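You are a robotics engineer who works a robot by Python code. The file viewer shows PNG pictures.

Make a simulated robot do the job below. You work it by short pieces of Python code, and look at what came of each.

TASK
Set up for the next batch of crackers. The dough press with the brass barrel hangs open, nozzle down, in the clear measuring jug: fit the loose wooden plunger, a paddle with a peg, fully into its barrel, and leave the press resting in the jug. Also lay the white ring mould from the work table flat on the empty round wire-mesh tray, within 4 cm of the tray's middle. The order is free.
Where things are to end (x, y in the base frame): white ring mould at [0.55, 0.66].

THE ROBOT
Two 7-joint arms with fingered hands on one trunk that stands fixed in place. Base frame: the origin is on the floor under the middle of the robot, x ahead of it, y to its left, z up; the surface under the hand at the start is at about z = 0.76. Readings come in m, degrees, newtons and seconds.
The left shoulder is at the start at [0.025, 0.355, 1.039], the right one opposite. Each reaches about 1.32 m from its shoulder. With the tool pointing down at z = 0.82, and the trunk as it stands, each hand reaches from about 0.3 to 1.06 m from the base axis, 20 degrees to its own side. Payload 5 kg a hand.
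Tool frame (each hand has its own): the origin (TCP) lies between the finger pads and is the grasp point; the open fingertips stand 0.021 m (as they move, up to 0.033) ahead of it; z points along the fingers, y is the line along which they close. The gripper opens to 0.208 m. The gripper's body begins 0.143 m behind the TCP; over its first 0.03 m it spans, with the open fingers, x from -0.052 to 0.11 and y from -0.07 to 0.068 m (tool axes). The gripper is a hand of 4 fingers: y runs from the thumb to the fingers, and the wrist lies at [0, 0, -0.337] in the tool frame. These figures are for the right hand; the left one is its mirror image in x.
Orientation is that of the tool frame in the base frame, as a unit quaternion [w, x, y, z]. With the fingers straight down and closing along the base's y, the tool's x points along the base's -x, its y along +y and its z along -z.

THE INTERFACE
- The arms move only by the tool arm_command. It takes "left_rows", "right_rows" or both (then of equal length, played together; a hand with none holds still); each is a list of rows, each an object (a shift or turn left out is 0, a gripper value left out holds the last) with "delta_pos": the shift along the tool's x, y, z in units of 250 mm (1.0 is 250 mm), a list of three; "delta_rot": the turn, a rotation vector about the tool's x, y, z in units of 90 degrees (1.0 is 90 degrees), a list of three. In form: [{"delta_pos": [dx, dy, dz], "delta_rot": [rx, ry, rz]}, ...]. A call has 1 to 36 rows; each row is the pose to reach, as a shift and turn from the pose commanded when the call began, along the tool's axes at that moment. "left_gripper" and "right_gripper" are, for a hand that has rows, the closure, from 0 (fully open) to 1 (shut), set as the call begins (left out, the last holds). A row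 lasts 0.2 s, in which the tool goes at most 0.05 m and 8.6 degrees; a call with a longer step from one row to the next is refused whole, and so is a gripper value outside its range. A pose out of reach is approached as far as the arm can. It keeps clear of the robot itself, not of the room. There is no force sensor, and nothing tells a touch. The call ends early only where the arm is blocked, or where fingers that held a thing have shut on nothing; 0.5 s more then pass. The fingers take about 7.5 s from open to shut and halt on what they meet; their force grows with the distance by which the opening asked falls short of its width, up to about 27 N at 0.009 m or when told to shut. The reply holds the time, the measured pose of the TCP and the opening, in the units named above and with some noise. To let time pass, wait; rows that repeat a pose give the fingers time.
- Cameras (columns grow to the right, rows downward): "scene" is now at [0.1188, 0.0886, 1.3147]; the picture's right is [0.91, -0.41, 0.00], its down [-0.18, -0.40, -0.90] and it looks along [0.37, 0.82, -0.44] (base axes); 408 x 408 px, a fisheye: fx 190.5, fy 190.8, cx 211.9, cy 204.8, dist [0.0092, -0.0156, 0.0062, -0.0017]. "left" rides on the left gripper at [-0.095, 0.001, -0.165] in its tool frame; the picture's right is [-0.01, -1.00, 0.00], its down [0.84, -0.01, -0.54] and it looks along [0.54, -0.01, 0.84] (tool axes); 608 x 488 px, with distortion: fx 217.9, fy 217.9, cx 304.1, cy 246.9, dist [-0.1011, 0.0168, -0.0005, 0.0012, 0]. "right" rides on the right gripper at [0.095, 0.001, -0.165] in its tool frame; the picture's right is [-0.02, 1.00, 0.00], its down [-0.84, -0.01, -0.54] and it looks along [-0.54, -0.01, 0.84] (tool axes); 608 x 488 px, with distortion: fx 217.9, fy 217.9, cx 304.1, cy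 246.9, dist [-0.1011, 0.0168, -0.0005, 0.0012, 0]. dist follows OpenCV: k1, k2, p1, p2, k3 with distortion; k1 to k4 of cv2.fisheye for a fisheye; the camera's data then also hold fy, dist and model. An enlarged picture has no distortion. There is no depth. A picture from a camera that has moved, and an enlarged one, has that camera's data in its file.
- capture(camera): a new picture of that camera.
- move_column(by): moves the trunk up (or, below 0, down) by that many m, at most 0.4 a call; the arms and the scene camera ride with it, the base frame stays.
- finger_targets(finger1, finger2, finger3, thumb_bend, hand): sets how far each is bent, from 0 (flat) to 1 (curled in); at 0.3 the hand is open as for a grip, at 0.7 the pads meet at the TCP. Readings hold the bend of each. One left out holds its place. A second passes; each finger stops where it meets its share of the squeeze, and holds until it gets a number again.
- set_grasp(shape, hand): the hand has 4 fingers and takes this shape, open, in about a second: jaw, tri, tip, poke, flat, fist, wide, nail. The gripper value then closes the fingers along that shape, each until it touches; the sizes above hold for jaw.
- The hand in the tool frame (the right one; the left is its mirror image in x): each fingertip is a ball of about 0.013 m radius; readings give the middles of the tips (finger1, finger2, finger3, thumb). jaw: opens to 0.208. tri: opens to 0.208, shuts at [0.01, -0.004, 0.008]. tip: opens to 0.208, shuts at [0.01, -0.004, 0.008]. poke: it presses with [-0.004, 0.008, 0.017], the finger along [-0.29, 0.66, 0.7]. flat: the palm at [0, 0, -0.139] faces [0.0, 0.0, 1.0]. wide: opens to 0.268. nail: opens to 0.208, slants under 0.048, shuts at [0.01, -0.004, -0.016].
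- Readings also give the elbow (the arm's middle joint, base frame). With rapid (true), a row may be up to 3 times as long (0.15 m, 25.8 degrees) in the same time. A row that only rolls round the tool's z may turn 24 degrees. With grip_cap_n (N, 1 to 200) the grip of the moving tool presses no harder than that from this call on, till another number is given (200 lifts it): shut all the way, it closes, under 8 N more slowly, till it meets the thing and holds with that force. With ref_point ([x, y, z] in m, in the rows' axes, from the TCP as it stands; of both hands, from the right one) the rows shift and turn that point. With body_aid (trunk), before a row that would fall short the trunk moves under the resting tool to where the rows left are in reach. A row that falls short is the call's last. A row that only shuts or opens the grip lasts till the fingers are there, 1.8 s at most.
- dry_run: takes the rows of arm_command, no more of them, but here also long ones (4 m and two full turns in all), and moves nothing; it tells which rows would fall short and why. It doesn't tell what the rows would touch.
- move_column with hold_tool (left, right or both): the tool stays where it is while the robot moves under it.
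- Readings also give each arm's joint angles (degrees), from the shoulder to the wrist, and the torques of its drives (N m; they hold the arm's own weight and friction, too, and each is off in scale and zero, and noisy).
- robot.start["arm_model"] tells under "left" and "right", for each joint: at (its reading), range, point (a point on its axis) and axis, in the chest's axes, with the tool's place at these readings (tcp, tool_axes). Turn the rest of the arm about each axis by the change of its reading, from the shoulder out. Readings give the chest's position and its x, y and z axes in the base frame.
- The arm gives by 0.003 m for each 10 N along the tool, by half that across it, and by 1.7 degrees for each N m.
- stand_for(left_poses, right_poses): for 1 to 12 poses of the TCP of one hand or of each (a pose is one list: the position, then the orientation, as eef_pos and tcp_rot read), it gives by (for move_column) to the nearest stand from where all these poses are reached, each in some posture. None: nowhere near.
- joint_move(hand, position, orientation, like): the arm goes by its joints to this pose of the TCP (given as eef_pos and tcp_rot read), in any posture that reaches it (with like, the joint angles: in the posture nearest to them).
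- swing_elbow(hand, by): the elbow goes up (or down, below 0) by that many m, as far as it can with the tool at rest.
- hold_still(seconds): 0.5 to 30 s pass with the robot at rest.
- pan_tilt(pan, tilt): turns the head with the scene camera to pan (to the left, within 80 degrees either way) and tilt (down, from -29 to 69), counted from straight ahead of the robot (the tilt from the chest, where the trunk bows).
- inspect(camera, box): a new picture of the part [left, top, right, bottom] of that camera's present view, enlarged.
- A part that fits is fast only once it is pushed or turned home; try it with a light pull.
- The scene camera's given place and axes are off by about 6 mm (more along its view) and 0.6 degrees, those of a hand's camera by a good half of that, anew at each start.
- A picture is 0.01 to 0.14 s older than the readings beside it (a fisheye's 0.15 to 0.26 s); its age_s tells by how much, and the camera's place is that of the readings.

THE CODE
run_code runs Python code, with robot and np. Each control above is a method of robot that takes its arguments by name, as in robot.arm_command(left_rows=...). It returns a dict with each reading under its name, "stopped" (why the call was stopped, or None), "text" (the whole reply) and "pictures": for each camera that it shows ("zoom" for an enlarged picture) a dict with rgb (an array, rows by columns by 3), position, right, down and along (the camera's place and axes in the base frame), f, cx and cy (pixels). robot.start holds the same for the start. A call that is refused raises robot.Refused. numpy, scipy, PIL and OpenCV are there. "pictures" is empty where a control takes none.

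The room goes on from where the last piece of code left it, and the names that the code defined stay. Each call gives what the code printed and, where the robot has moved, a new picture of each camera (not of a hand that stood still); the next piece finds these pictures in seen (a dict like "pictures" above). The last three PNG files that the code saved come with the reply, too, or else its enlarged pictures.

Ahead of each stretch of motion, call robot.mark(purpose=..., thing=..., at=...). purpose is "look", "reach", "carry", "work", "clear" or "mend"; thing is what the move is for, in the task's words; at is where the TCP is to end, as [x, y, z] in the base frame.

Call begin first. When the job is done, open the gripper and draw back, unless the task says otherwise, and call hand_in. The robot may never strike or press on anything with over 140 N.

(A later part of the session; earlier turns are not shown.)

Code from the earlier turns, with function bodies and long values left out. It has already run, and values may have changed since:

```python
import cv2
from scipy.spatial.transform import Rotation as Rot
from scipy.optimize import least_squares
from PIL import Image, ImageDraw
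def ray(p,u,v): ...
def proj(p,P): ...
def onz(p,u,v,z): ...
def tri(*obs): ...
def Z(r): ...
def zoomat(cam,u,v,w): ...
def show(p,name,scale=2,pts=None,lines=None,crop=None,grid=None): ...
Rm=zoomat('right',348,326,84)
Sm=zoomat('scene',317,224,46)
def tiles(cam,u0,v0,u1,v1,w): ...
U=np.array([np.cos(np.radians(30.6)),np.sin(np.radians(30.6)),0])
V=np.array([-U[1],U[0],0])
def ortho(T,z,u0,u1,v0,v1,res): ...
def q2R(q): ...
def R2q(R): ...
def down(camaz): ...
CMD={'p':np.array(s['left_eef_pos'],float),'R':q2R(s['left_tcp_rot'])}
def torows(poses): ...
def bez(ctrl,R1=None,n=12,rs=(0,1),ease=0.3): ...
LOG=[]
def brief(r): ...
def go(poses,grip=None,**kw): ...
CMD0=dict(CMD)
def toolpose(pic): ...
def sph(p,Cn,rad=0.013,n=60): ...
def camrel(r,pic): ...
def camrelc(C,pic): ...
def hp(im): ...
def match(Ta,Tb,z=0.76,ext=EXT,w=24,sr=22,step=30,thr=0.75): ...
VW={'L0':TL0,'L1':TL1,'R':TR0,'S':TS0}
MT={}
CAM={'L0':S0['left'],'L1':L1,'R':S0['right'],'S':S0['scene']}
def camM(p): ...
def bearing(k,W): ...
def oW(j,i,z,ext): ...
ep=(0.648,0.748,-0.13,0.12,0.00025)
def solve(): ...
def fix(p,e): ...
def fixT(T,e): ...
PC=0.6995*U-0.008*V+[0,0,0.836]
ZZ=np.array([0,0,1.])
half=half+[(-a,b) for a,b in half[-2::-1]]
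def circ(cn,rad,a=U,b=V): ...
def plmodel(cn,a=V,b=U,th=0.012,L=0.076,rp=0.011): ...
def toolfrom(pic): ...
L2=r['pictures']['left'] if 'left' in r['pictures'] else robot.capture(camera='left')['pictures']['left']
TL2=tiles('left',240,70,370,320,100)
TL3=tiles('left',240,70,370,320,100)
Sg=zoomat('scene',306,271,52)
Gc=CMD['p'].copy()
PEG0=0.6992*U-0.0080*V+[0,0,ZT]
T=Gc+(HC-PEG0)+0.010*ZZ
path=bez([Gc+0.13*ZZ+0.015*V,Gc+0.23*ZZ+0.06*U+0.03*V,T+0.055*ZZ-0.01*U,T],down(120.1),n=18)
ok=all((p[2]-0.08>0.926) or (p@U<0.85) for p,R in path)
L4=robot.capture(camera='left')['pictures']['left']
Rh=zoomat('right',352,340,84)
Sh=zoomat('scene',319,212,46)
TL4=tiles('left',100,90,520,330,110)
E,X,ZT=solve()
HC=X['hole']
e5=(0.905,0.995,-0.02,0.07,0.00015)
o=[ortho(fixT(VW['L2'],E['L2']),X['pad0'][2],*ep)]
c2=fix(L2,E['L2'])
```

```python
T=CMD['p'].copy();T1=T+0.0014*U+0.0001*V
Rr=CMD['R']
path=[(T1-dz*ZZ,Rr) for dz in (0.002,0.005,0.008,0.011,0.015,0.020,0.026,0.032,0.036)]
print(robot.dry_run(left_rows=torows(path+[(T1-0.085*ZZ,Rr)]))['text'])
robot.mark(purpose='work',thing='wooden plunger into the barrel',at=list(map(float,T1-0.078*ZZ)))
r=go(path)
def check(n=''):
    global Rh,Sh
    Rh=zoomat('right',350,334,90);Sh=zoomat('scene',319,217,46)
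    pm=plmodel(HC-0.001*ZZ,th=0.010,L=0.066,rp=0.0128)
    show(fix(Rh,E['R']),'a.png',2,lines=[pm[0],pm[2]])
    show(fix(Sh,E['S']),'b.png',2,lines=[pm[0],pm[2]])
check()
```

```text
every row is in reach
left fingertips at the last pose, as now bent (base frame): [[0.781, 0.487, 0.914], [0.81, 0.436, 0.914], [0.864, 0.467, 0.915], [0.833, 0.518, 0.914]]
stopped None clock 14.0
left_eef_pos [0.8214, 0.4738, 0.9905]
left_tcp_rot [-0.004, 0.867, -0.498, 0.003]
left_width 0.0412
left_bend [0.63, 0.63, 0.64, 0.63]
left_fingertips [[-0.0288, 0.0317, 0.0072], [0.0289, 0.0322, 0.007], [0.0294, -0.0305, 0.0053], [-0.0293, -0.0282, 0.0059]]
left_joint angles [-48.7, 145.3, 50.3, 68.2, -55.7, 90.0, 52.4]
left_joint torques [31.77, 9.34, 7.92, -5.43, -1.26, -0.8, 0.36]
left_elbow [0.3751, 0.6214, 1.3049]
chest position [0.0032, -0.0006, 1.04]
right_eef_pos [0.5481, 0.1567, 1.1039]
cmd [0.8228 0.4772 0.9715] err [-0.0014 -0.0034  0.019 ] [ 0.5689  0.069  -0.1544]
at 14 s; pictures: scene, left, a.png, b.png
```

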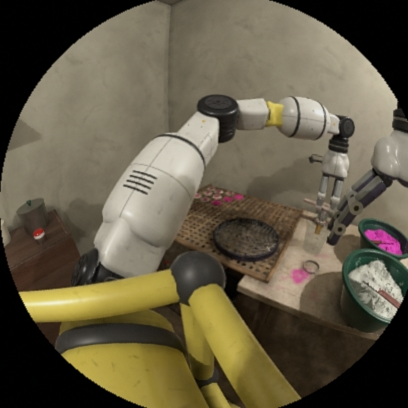

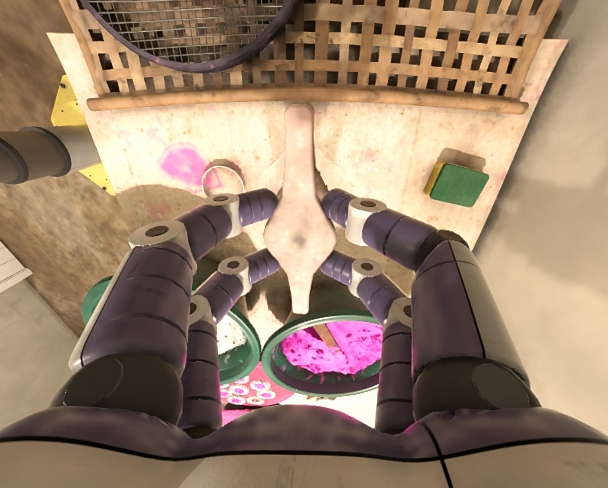

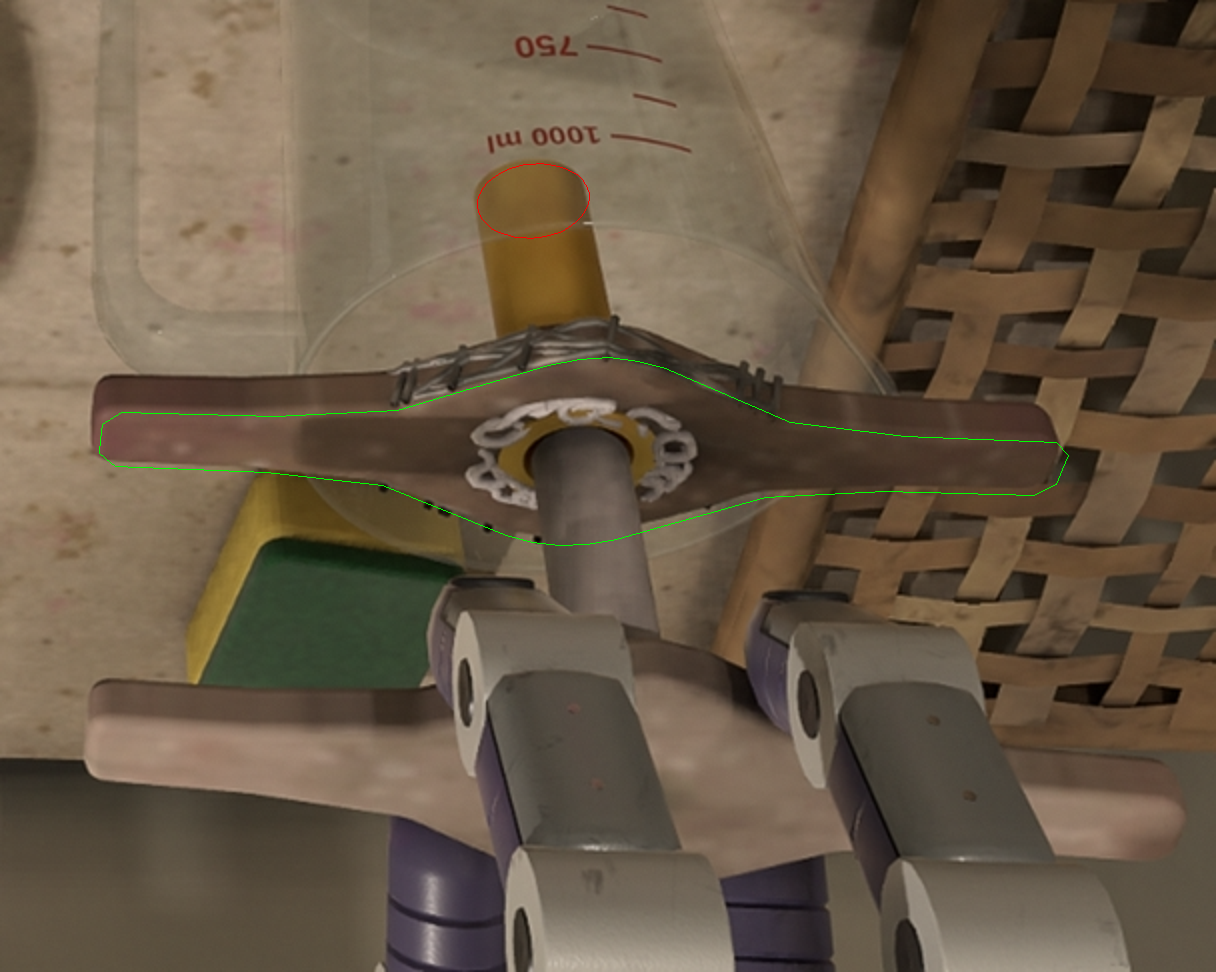

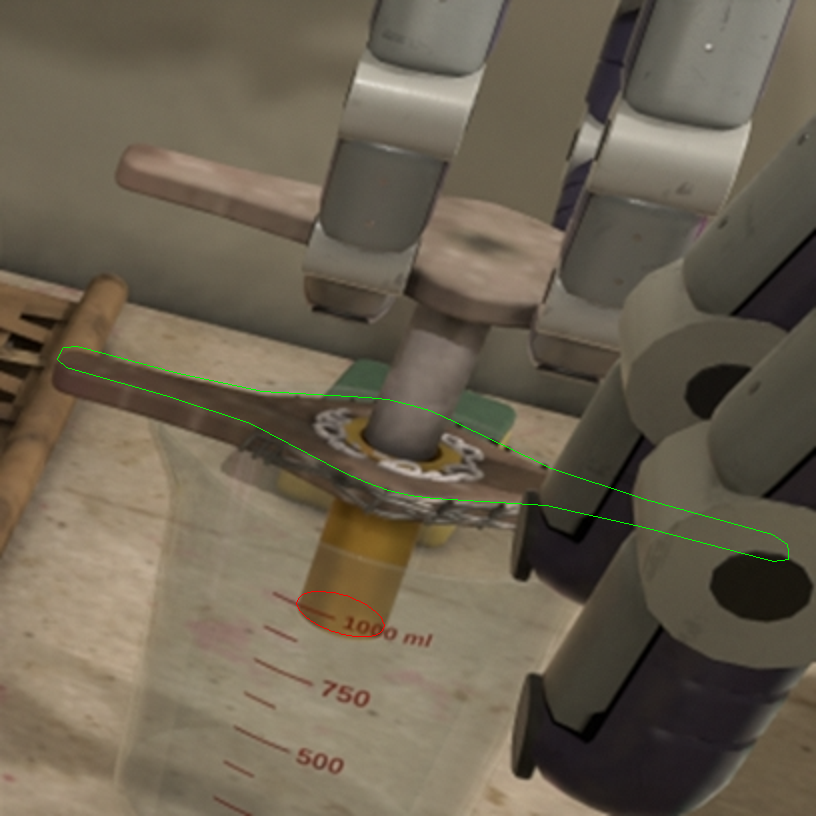

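```python
r5=r
Rh5,Sh5=Rh,Sh
L5=robot.capture(camera='left')['pictures']['left']
Rz5=zoomat('right',349,334,30);Sz5=zoomat('scene',320,219,16)
TL5=tiles('left',240,80,370,330,110)
show(Rz5,'a.png',2,grid=50);show(Sz5,'b.png',2,grid=50)
o=[]
for TT in (TL4,TL5):
    o.append(ortho([dict(p,position=c2['position'],right=c2['right'],down=c2['down'],along=c2['along']) for p in TT],X['pad0'][2],*ep))
Image.fromarray(np.vstack(o)).save('c.png')
print(Rz5['f'],Sz5['f'],Rz5['position'],Sz5['position'],toolfrom(L5)[0])
```

```text
2911.1 1522.0 [0.4686 0.1036 1.2685] [0.1166 0.0872 1.3156] [0.8203 0.4737 0.9904]
at 14 s; pictures: a.png, b.png, c.png
```

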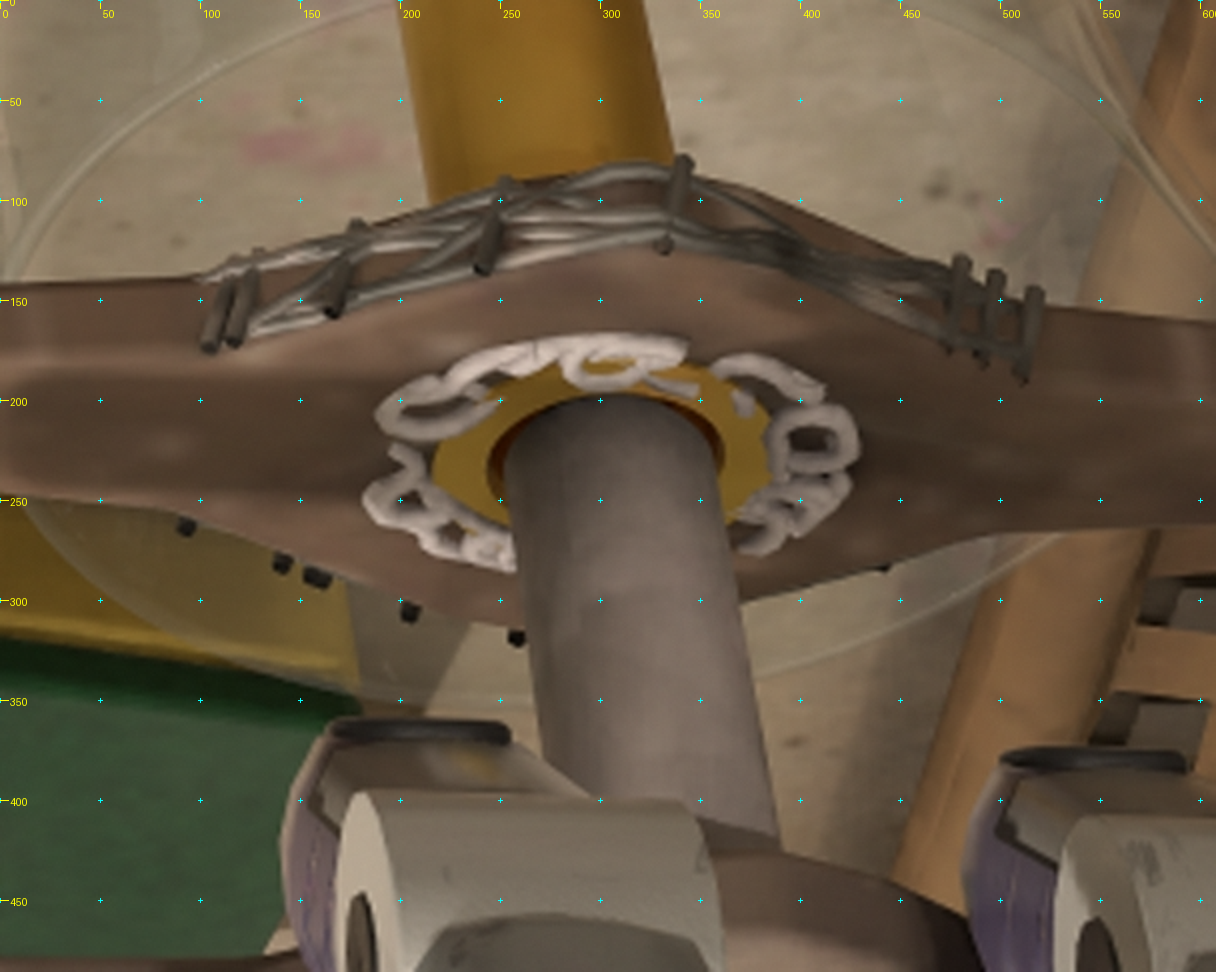

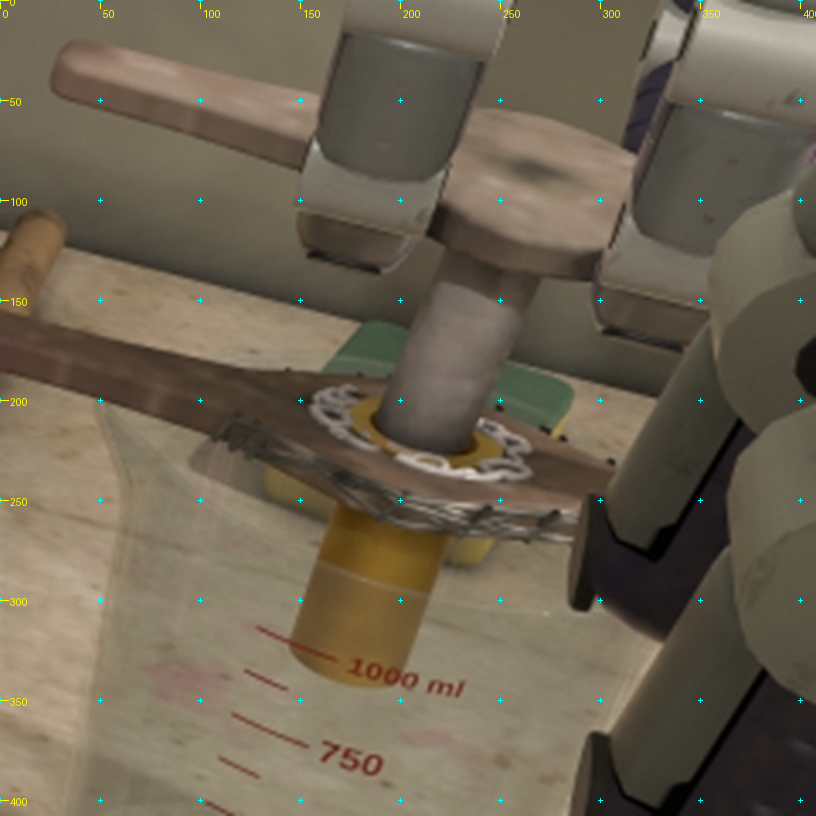

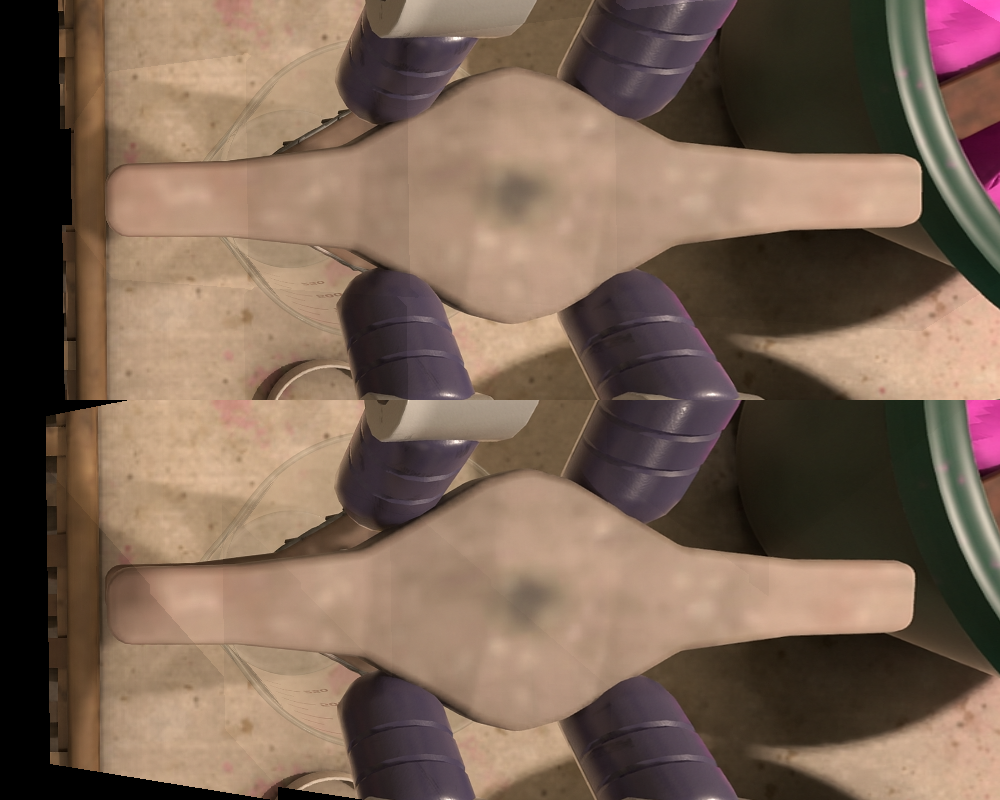

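```python
def avgzoom(cam,u,v,w,n=3):
    ps=[zoomat(cam,u,v,w) for _ in range(n)];return dict(ps[0],rgb=np.mean([p['rgb'] for p in ps],0))
def planeimg(p,O,a,b,ra,rb,res):
    xs=np.arange(ra[0],ra[1],res);ys=np.arange(rb[1],rb[0],-res)
    G=O+xs[None,:,None]*a+ys[:,None,None]*b
    uv=proj(p,G.reshape(-1,3)).reshape(len(ys),len(xs),2).astype(np.float32)
    return cv2.remap(np.asarray(p['rgb']).astype(np.float32),uv[...,0],uv[...,1],cv2.INTER_CUBIC),xs,ys
def facing(p,O):
    d=O-p['position'];d[2]=0;d/=np.linalg.norm(d);return np.array([d[1],-d[0],0])
def side(p,k,ra=(-.02,.02),rb=(-.016,.05),res=0.0001):
    p=fix(p,E[k]);return planeimg(p,HC,facing(p,HC),ZZ,ra,rb,res)
ims=[side(p,k)[0] for p,k in ((Rm,'R'),(Rz5,'R'),(Sm,'S'),(Sz5,'S'))]
def sv(ims,name):
    im=np.clip(np.hstack(ims),0,255).astype(np.uint8);Image.fromarray(im).save(name)
sv(ims,'a.png')
```

```text
at 14 s; pictures: a.png
```

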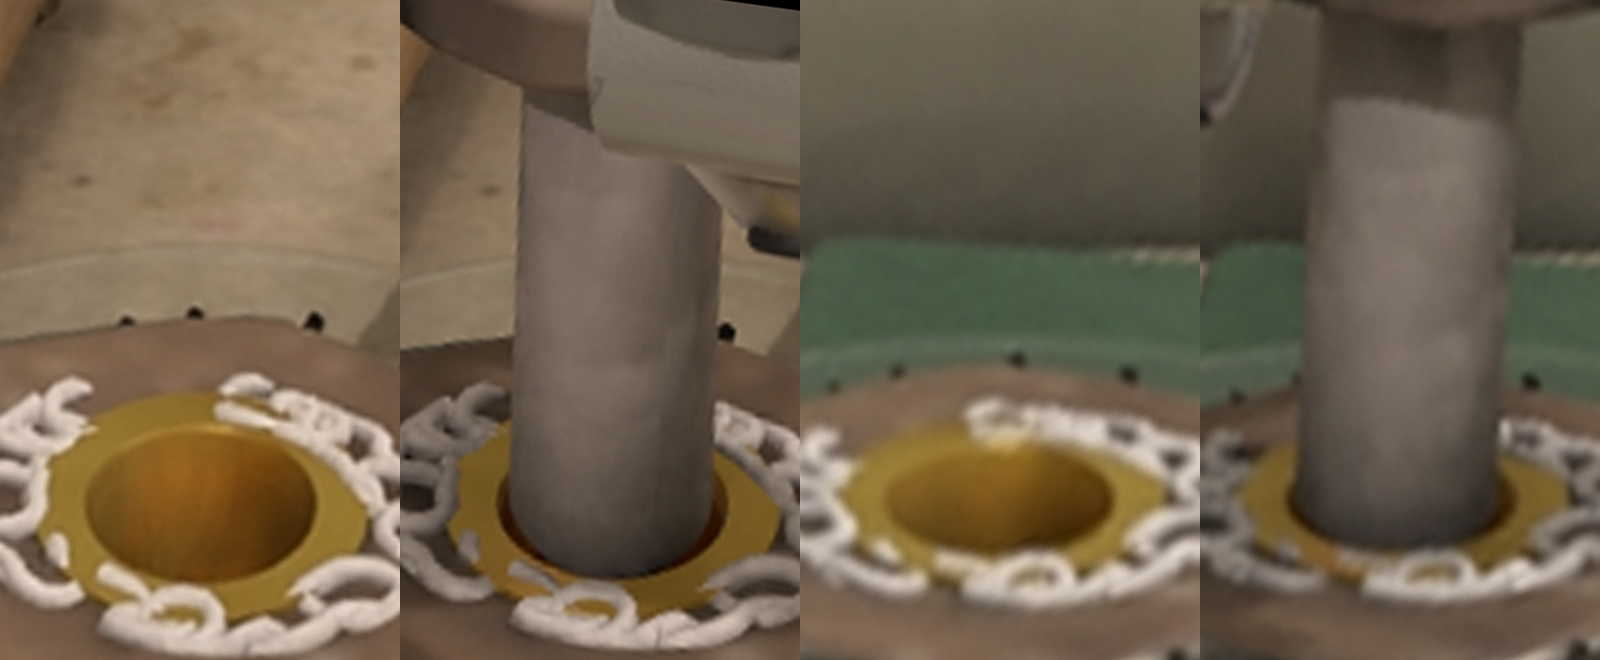

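```python
T2=np.r_[(T1-0.002*U-0.001*V)[:2],0.999]
robot.mark(purpose='mend',thing='wooden plunger',at=list(map(float,T2)))
r=go(bez([T2],None,n=5))
r6=r
L6=robot.capture(camera='left')['pictures']['left']
Rz6=zoomat('right',349,336,34);Sz6=zoomat('scene',320,217,20)
TL6=tiles('left',100,90,520,330,110)
check();Rh6,Sh6=Rh,Sh
sv([side(p,k,rb=(-.016,.06))[0] for p,k in ((Rm,'R'),(Rz6,'R'),(Sm,'S'),(Sz6,'S'))],'b.png')
o=[]
for TT in (TL4,TL6):
    o.append(ortho([dict(p,position=c2['position'],right=c2['right'],down=c2['down'],along=c2['along']) for p in TT],X['pad0'][2],*ep))
Image.fromarray(np.vstack(o)).save('c.png')
```

```text
stopped None clock 15.5
left_eef_pos [0.8198, 0.4758, 0.9981]
left_tcp_rot [0.001, 0.867, -0.498, -0.001]
left_width 0.0405
left_bend [0.63, 0.63, 0.64, 0.63]
left_fingertips [[-0.0285, 0.0312, 0.0069], [0.0289, 0.0322, 0.007], [0.0295, -0.03, 0.0067], [-0.0296, -0.0282, 0.0071]]
left_joint angles [-48.2, 145.8, 49.9, 67.1, -54.7, 91.1, 51.6]
left_joint torques [61.05, 14.65, 25.4, -13.2, 0.4, -0.26, 0.4]
left_elbow [0.3738, 0.621, 1.3046]
chest position [0.0047, 0.0006, 1.0399]
right_eef_pos [0.5482, 0.1581, 1.1046]
cmd [0.8216 0.4753 0.999 ] err [-0.0018  0.0005 -0.0009] [-0.1565 -0.0421 -0.1544]
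at 15 s; pictures: scene, left, a.png, b.png, c.png
```

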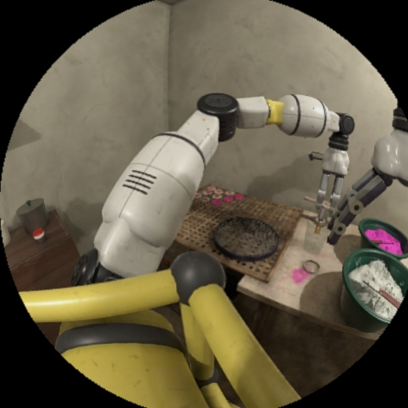

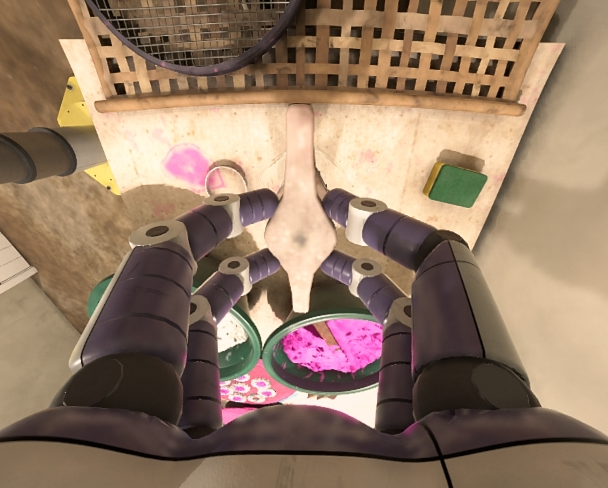

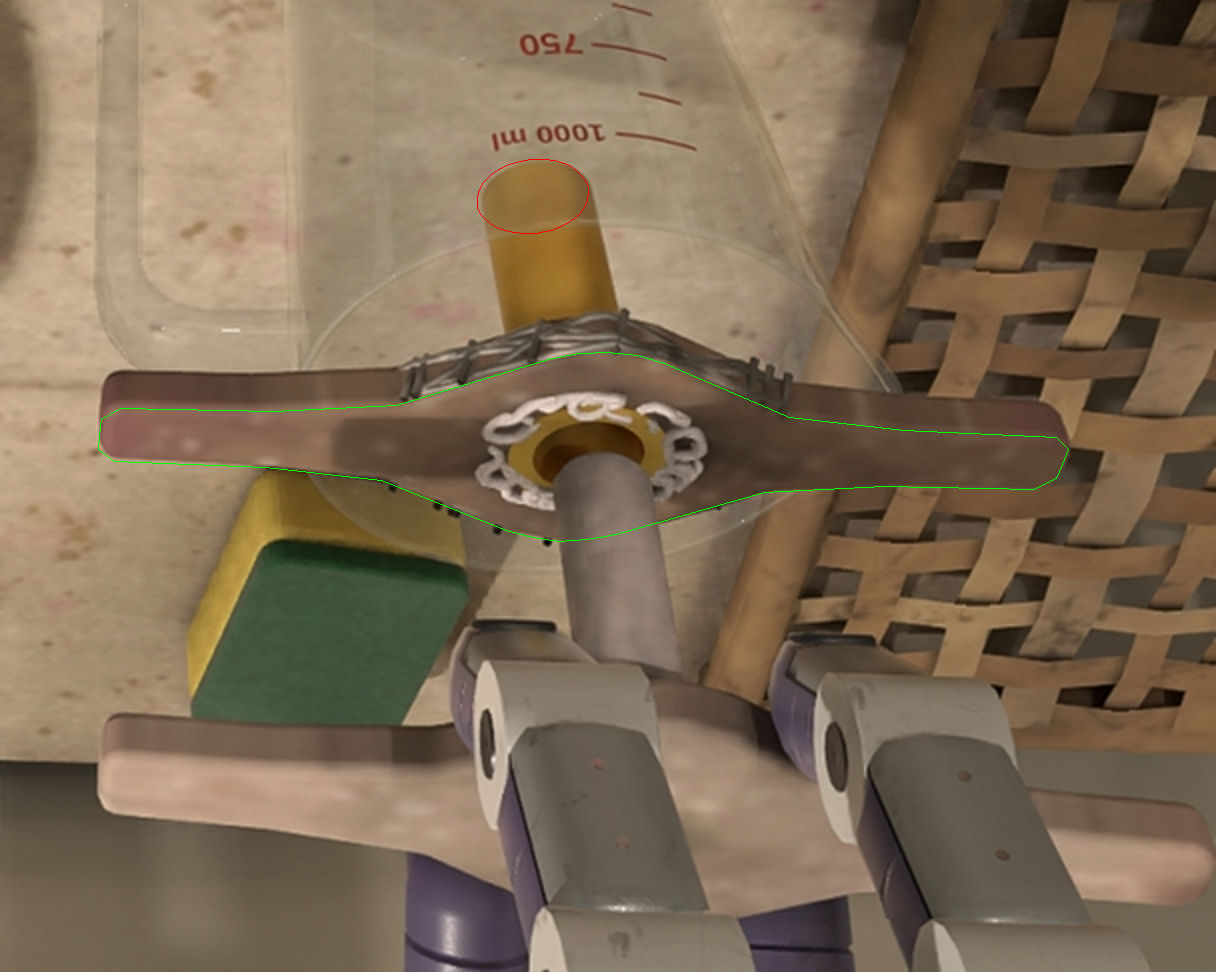

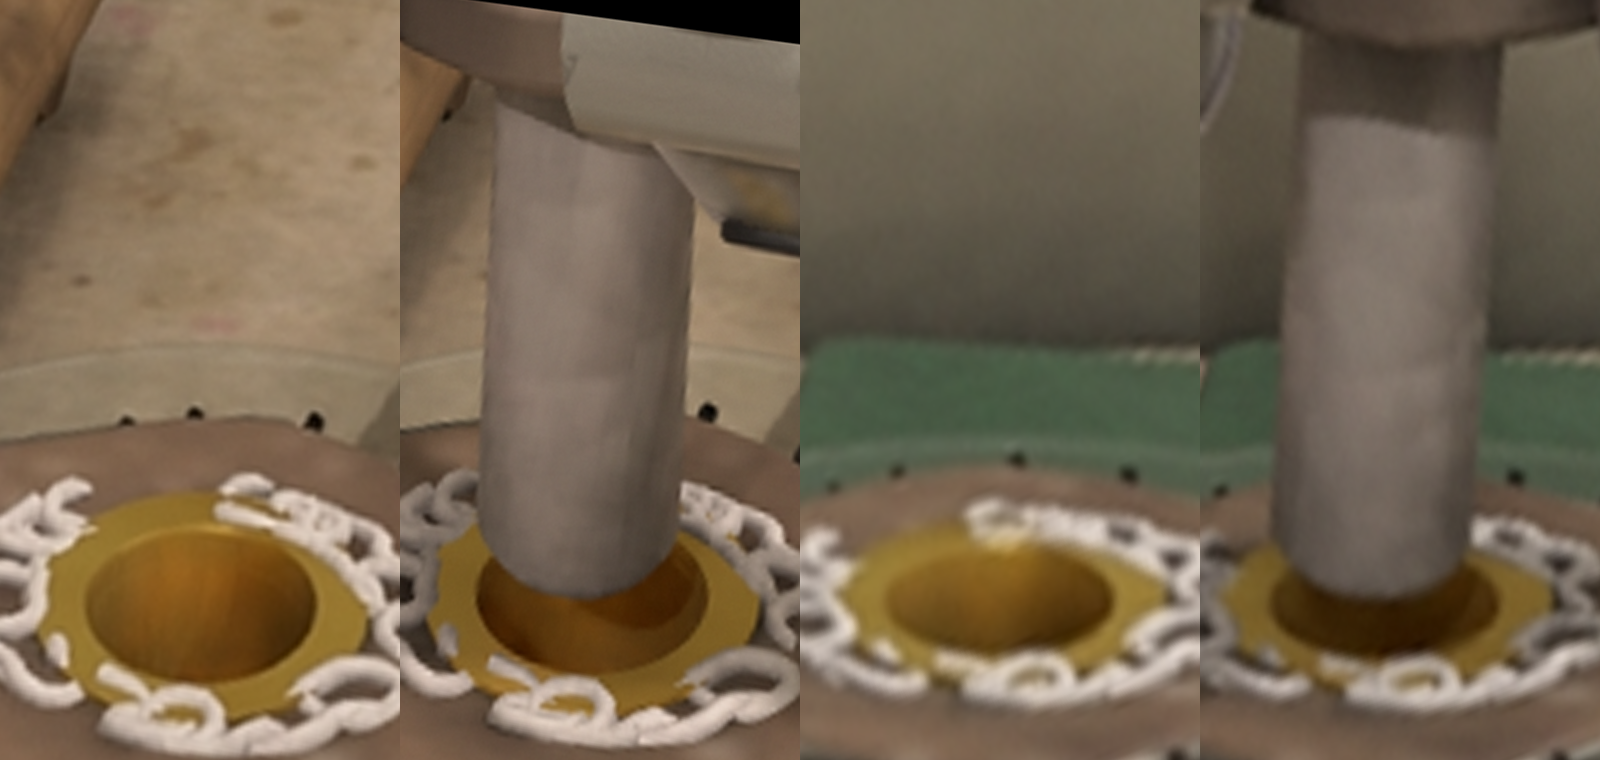

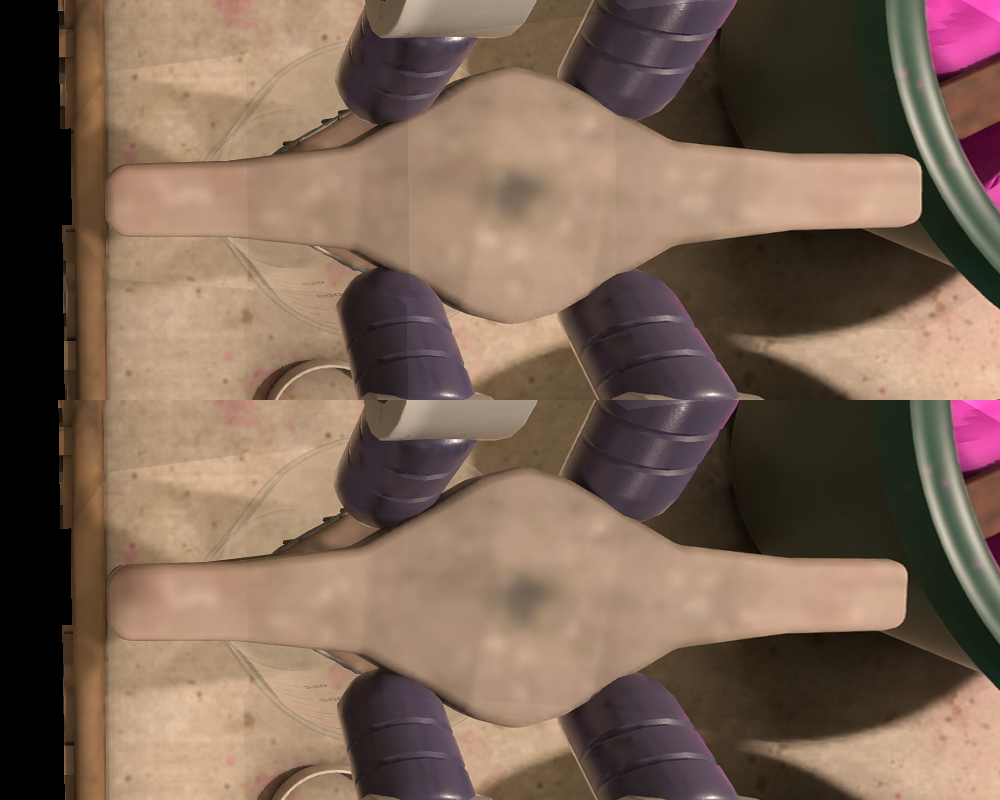

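```python
from scipy.ndimage import map_coordinates, gaussian_filter1d
def asref(p): return dict(p,position=c2['position'],right=c2['right'],down=c2['down'],along=c2['along'])
def besttile(T,W):
    b=None
    for p in T:
        x,y=proj(p,W)[0];H,Wd=p['rgb'].shape[:2];m=min(x,Wd-1-x,y,H-1-y)
        if b is None or m>b[0]:b=(m,p)
    return b[1] if b[0]>12 else None
def edge(T,W,n,rng=0.0015,tang=None,tw=0.001,sm=3):
    p=besttile(T,W)
    if p is None: return None
    t=np.arange(-rng,rng+1e-9,0.00005);pr=0
    for k in np.linspace(-tw,tw,7):
        uv=proj(p,W+k*tang+t[:,None]*n)
        pr=pr+np.array([map_coordinates(np.asarray(p['rgb'])[...,ch].astype(float),[uv[:,1],uv[:,0]],order=1) for ch in range(3)])/7
    g=np.linalg.norm(gaussian_filter1d(pr,sm,order=1,axis=1),axis=0);i=g[3:-3].argmax()+3
    return W+t[i]*n,g[i]
# outline samples in paddle coordinates (a along +V, b along +U)
SAM=[]
for a in list(np.arange(-.095,-.043,.004))+list(np.arange(-.016,.0041,.002))+list(np.arange(.068,.096,.004)):
    hw=lambda a:np.interp(a,[h[0] for h in half],[h[1] for h in half])
    for sg in (1,-1):
        tg=np.array([.002,sg*(hw(a+.001)-hw(a-.001))]);tg/=np.linalg.norm(tg);SAM.append((np.array([a,sg*hw(a)]),sg*np.array([-tg[1],tg[0]])))
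for b in (-.003,-.001,.001,.003):
    for sg in (1,-1):SAM.append((np.array([sg*.1017,b]),np.array([sg,0.])))
C0=0.6992*U-0.0085*V+0.8378*ZZ;B0=np.c_[V,U]
def plpose(x): return C0+x[:3],Rot.from_rotvec(x[3:6])
def ref_outline(T,x):
    cn,R=plpose(x);out=[]
    for q,n in SAM:
        n3=R.apply(B0@n);e=edge(T,cn+R.apply(B0@q-0.001*ZZ),n3,tang=np.cross(n3,ZZ))
        if e is not None and e[1]>1.0: out.append((R.inv().apply(e[0]-cn),B0@n))
    return out
x4=np.r_[0,0,0,0,0,np.radians(0.68)]
REF=ref_outline([asref(p) for p in TL4],x4);print(len(REF),len(SAM))
def inhand(TT,x):
    T=[asref(p) for p in TT]
    for rng in (0.003,0.0015,0.0008):
        cn,R=plpose(x);ob=[]
        for q,n in REF:
            n3=R.apply(n);tg=R.apply(np.cross(n,ZZ));e=edge(T,cn+R.apply(q),n3,rng,tang=tg)
            if e is not None and e[1]>1.0:
                N=np.cross(tg,e[0]-c2['position']);ob.append((q,N/np.linalg.norm(N)))
        Q=np.array([o[0] for o in ob]);N=np.array([o[1] for o in ob])
        def f(x): cn,R=plpose(x);return np.sum((cn+R.apply(Q)-c2['position'])*N,1)/0.0001
        s_=least_squares(f,x,loss='cauchy',x_scale=1e-3);x=s_.x
    sd=np.sqrt(np.diag(np.linalg.inv(s_.jac.T@s_.jac)))
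    dn=plpose(x)[1].apply(-ZZ)
    print('n',len(ob),'med res',np.median(abs(s_.fun))*.1,'shift uvz mm',np.array([x[:3]@U,x[:3]@V,x[2]])*1e3,'peg lean u,v',np.degrees([dn@U,dn@V]),'yaw',np.degrees(x[5]),'sd',sd[:3]*1e3,np.degrees(sd[3:]))
    return x
x2=inhand(TL2,np.r_[0.001*U,0,0,0.004]);x3=inhand(TL3,x4)
xi=np.r_[-0.001*U-0.001*V+0.003*ZZ,np.radians(3.3)*U+0.01*ZZ]
x5=inhand(TL5,xi);x6=inhand(TL6,xi)
```

```text
70 70
n 70 med res 0.04479993676079902 shift uvz mm [ 0.9275 -0.0042 -1.2345] peg lean u,v [-0.5856 -0.0931] yaw 0.14777585171457172 sd [0.0385 0.0502 0.1111] [0.1549 0.2035 0.0186]
n 70 med res 0.044928975198843195 shift uvz mm [0.0111 0.0264 0.0317] peg lean u,v [0.0462 0.0149] yaw 0.7000551517892243 sd [0.0392 0.05   0.1048] [0.1426 0.1924 0.019 ]
n 70 med res 0.06084609562624632 shift uvz mm [-1.3848  0.3491  4.1757] peg lean u,v [2.4514 3.0008] yaw 0.5159623638560956 sd [0.0438 0.061  0.1563] [0.2006 0.2529 0.0238]
n 70 med res 0.04705126998244807 shift uvz mm [-0.7905 -0.6113  2.5055] peg lean u,v [2.2183 3.3996] yaw 0.41688030885874083 sd [0.039  0.0569 0.1102] [0.1296 0.1879 0.0167]
at 15 s; pictures: none, as the robot has not moved
```

```python
REFT=[fixT(VW[k],E[k]) for k in ('L4','L1','R')]
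def reloc(T,e0,sp=0.002,sa=0.3,sg=0.0003,sr=22):
    Tf=fixT(T,e0);ms=[match(Rf,Tf,z=ZT,thr=0.8,step=20,sr=sr) for Rf in REFT];m=np.vstack([a for a in ms if len(a)])
    p=Tf[0];M=camM(p);b=(m[:,1]-p['position'])@M
    def f(e):
        o=p['position']+M@e[:3];d=b@(M@Rot.from_rotvec(e[3:]).as_matrix()).T
        Xw=o+d*((ZT-o[2])/d[:,2])[:,None];return np.r_[((Xw-m[:,0])[:,:2]/sg).ravel(),e[:3]/sp,e[3:]/np.radians(sa)]
    s_=least_squares(f,np.zeros(6),loss='cauchy',x_scale=1e-3)
    print('  reloc n',len(m),s_.x[:3]*1e3,np.degrees(s_.x[3:]),'res',np.median(abs(s_.fun))*sg*1e3)
    return e0+s_.x
def world(x,cam):
    cn,R=plpose(x);cn2,R2=plpose(x2)
    k=(c2['position'][2]-0.8378)/(c2['position'][2]-cn2[2])
    Mx=camM(cam)@camM(c2).T
    top=cam['position']+Mx@((cn-c2['position'])*k)
    ax=Mx@R.apply(R2.inv().apply(-ZZ));lng=Mx@R.apply(V)
    return top,ax,lng
def report(nm,x,cam):
    top,ax,lng=world(x,cam);tip=top+0.0767*ax;d=tip-HC
    print(nm,'tip-hole uvz mm',np.array([d@U,d@V,d[2]])*1e3,'lean',np.degrees([ax@U,ax@V]),'yaw',np.degrees(np.arctan2(lng[1],lng[0])),'top',top)
    return top,ax,lng
report('4',x4,fix(L4,E['L4']))
e5=reloc(TL5,E['L']);report('5',x5,fix(TL5[0],e5))
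e6=reloc(TL6,E['L']);W6=report('6',x6,fix(TL6[0],e6))
tp,tR=toolfrom(fix(TL6[0],e6-E['L']));print(tp-CMD['p'],np.degrees((CMD['R'].inv()*tR).as_rotvec()))
e5x=(0.915,0.985,-0.0,0.06,0.00015)
o=[ortho(fixT(T,e),HC[2]-0.001,*e5x) for T,e in ((TL4,E['L4']),(TL5,e5),(TL6,e6))]
Image.fromarray(np.hstack(o)).save('a.png')
```

```text
4 tip-hole uvz mm [-1.1943  0.5716 10.6983] lean [0.4503 0.1132] yaw 121.10361703098916 top [0.8194 0.4766 1.005 ]
  reloc n 336 [-1.4178 -0.6314 -1.1348] [-0.1768  0.2963  0.0848] res 0.1489080607367521
5 tip-hole uvz mm [ 0.612   2.7969 -0.7622] lean [3.8655 2.7922] yaw 121.09816881523844 top [0.8177 0.474  0.9932]
  reloc n 1040 [-0.6982 -1.2565 -0.782 ] [ 0.0863  0.1376 -0.021 ] res 0.07037617923044692
6 tip-hole uvz mm [1.3469 4.3541 5.0682] lean [2.7978 3.4649] yaw 120.9160370203486 top [0.8192 0.4757 0.9991]
[-0.0015  0.0009 -0.0002] [-0.034  -0.0646 -0.2926]
at 15 s; pictures: a.png
```

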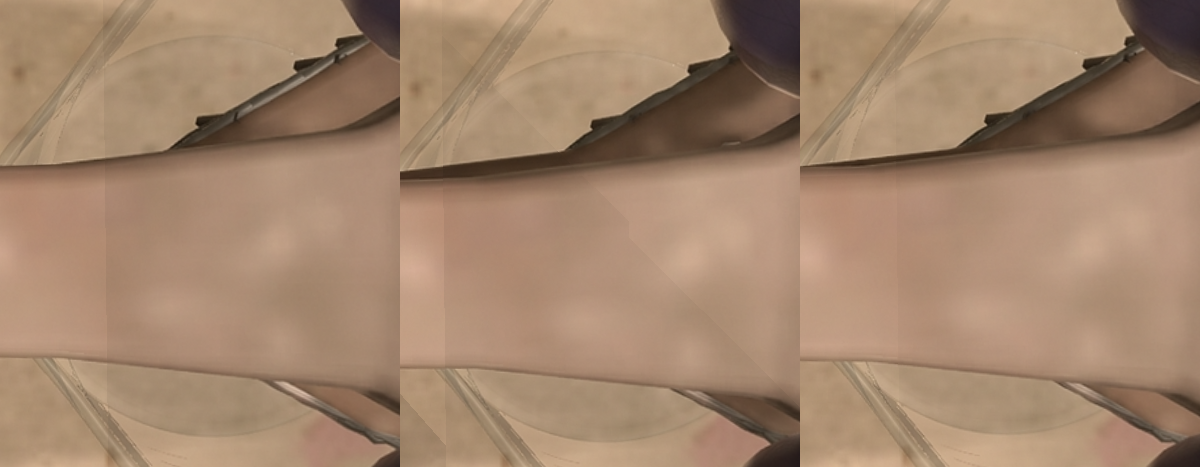

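```python
top,ax,lng=W6;tip=top+0.0767*ax
rv=np.cross(ax,-ZZ);dR=Rot.from_rotvec(rv)
tp6=tp
newtp=(tip-0.0011*U-0.0013*V-0.002*ZZ)+dR.apply(tp6-tip)
T3=CMD['p']+(newtp-tp6);R3=dR*CMD['R']
print(T3-CMD['p'])
path=bez([T3],R3,n=5)
t=robot.dry_run(left_rows=torows(path+[(T3-0.08*ZZ,R3)]))['text'];print(t)
assert t.startswith('every row')
robot.mark(purpose='mend',thing='wooden plunger',at=list(map(float,T3)))
r=go(path,grip=1.0,grip_cap_n=27)
def measure(xg,nm):
    global Rz,Sz,TLx,ex,Wx
    Rz=zoomat('right',349,336,34);Sz=zoomat('scene',320,217,20)
    TLx=tiles('left',100,90,520,330,110)
    x=inhand(TLx,xg);ex=reloc(TLx,E['L']);Wx=report(nm,x,fix(TLx[0],ex))
    tp,tR=toolfrom(fix(TLx[0],ex-E['L']));print('tool-cmd',tp-CMD['p'],np.degrees((CMD['R'].inv()*tR).as_rotvec()))
    sv([side(p,k,rb=(-.016,.06))[0] for p,k in ((Rz,'R'),(Sz,'S'))],'b.png')
    o=[ortho(fixT(T,e),HC[2]-0.001,*e5x) for T,e in ((TL4,E['L4']),(TLx,ex))]
    Image.fromarray(np.hstack(o)).save('a.png')
    return x
x7=measure(x6,'7')
```

```text
[ 0.0006  0.0042 -0.0018]
every row is in reach
left fingertips at the last pose, as now bent (base frame): [[0.78, 0.488, 0.909], [0.809, 0.438, 0.912], [0.862, 0.469, 0.91], [0.832, 0.519, 0.906]]
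stopped None clock 17.0
left_eef_pos [0.8225, 0.4796, 0.997]
left_tcp_rot [0.035, 0.866, -0.498, 0.014]
left_width 0.0398
left_bend [0.63, 0.63, 0.64, 0.63]
left_fingertips [[-0.0285, 0.0312, 0.0069], [0.0292, 0.0302, 0.0072], [0.0295, -0.03, 0.0067], [-0.0296, -0.0282, 0.0071]]
left_joint angles [-49.6, 143.9, 51.9, 65.6, -52.9, 91.5, 49.8]
left_joint torques [61.15, 15.8, 25.82, -13.08, 0.68, -0.36, 0.36]
left_elbow [0.3734, 0.6303, 1.2927]
chest position [0.0047, 0.0006, 1.0395]
right_eef_pos [0.5482, 0.1582, 1.1044]
cmd [0.8222 0.4795 0.9972] err [ 0.0003  0.0001 -0.0002] [ 0.0947 -0.0926 -0.0966]
n 70 med res 0.03799337082028295 shift uvz mm [-0.6441 -1.3367  1.9046] peg lean u,v [1.7057 3.2346] yaw 0.5191972956967048 sd [0.0508 0.0706 0.1316] [0.1514 0.1883 0.0183]
  reloc n 777 [ 0.4023 -0.3583 -0.6289] [ 0.0696  0.1156 -0.0357] res 0.04531201128496476
7 tip-hole uvz mm [-0.683   0.9147  2.9319] lean [-0.2811 -0.2496] yaw 120.8018444800798 top [0.8202 0.4781 0.9972]
tool-cmd [-0.0015 -0.0003  0.0002] [ 0.1888  0.0182 -0.1495]
at 17 s; pictures: scene, left, b.png, a.png
```

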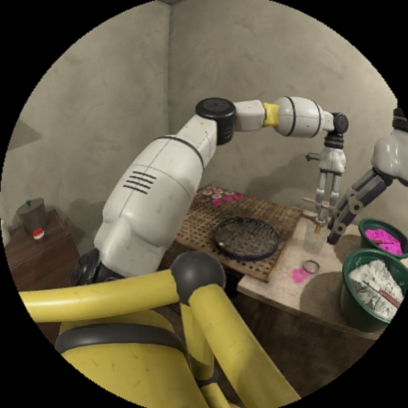

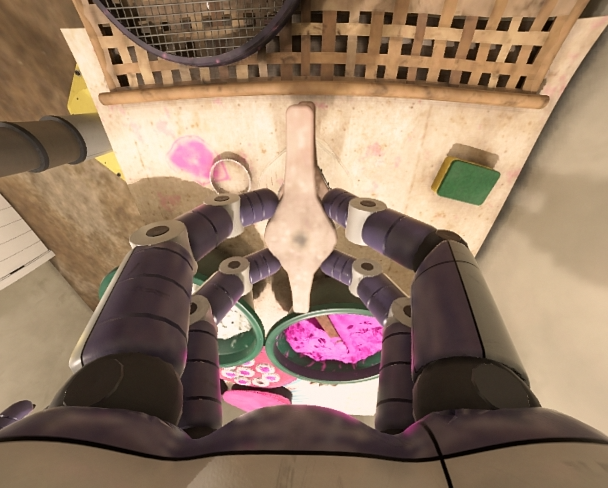

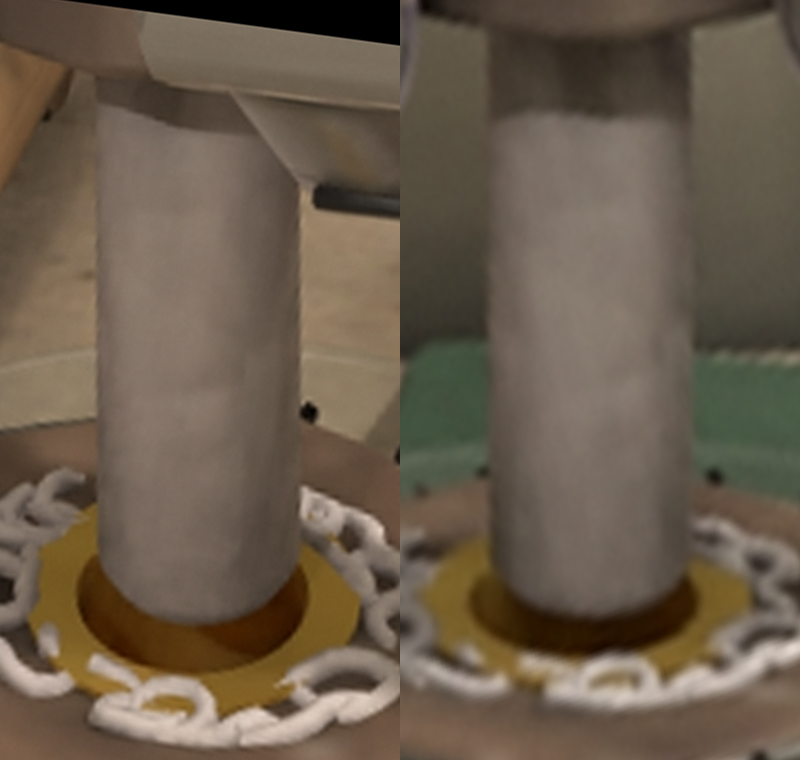

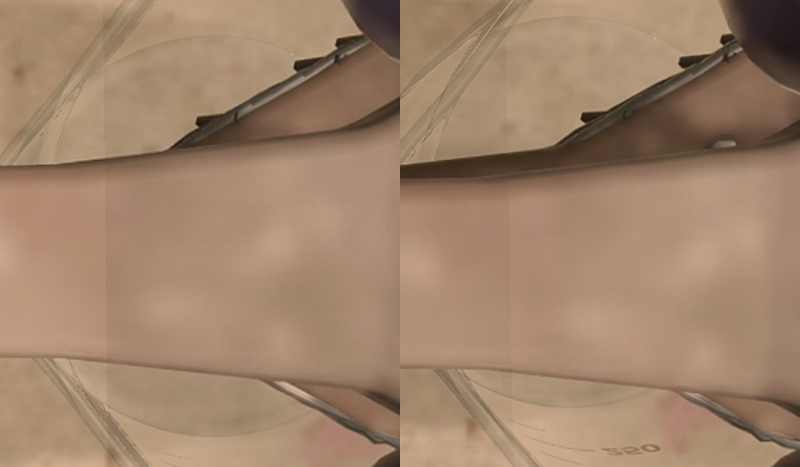

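```python
T4=CMD['p']+0.0005*U+0.0007*V;R4=CMD['R']
robot.mark(purpose='work',thing='wooden plunger into the barrel',at=list(map(float,T4-0.071*ZZ)))
r=go([(T4-dz*ZZ,R4) for dz in (0.0005,0.002,0.0035,0.0055,0.008)])
x8=measure(x7,'8')
```

```text
stopped None clock 18.3
left_eef_pos [0.8213, 0.4807, 0.9881]
left_tcp_rot [0.035, 0.866, -0.499, 0.015]
left_width 0.0398
left_bend [0.63, 0.63, 0.64, 0.63]
left_fingertips [[-0.0285, 0.0312, 0.0069], [0.0292, 0.0302, 0.0072], [0.0295, -0.03, 0.0067], [-0.0296, -0.0282, 0.0071]]
left_joint angles [-49.9, 143.6, 51.5, 66.1, -53.0, 90.8, 49.9]
left_joint torques [61.02, 14.89, 25.81, -11.54, 0.44, -0.48, 0.42]
left_elbow [0.3735, 0.6375, 1.2889]
chest position [0.0047, 0.0005, 1.0394]
right_eef_pos [0.5482, 0.1582, 1.1043]
cmd [0.8223 0.4803 0.9892] err [-0.001   0.0004 -0.0011] [0.1502 0.0025 0.0068]
n 70 med res 0.04869559492937711 shift uvz mm [-0.6564 -0.7976  2.398 ] peg lean u,v [1.8011 3.2541] yaw 0.5163344128266032 sd [0.0615 0.0933 0.1363] [0.1398 0.2027 0.0204]
  reloc n 820 [ 0.2671 -1.2243 -0.297 ] [0.2047 0.056  0.0246] res 0.0489251708207239
8 tip-hole uvz mm [ 0.5821  2.3826 -5.9343] lean [-0.2203 -0.1475] yaw 120.75600442547885 top [0.8206 0.4798 0.9883]
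tool-cmd [-0.001   0.0001 -0.0011] [ 0.1511 -0.0664 -0.1104]
at 18 s; pictures: scene, left, b.png, a.png
```

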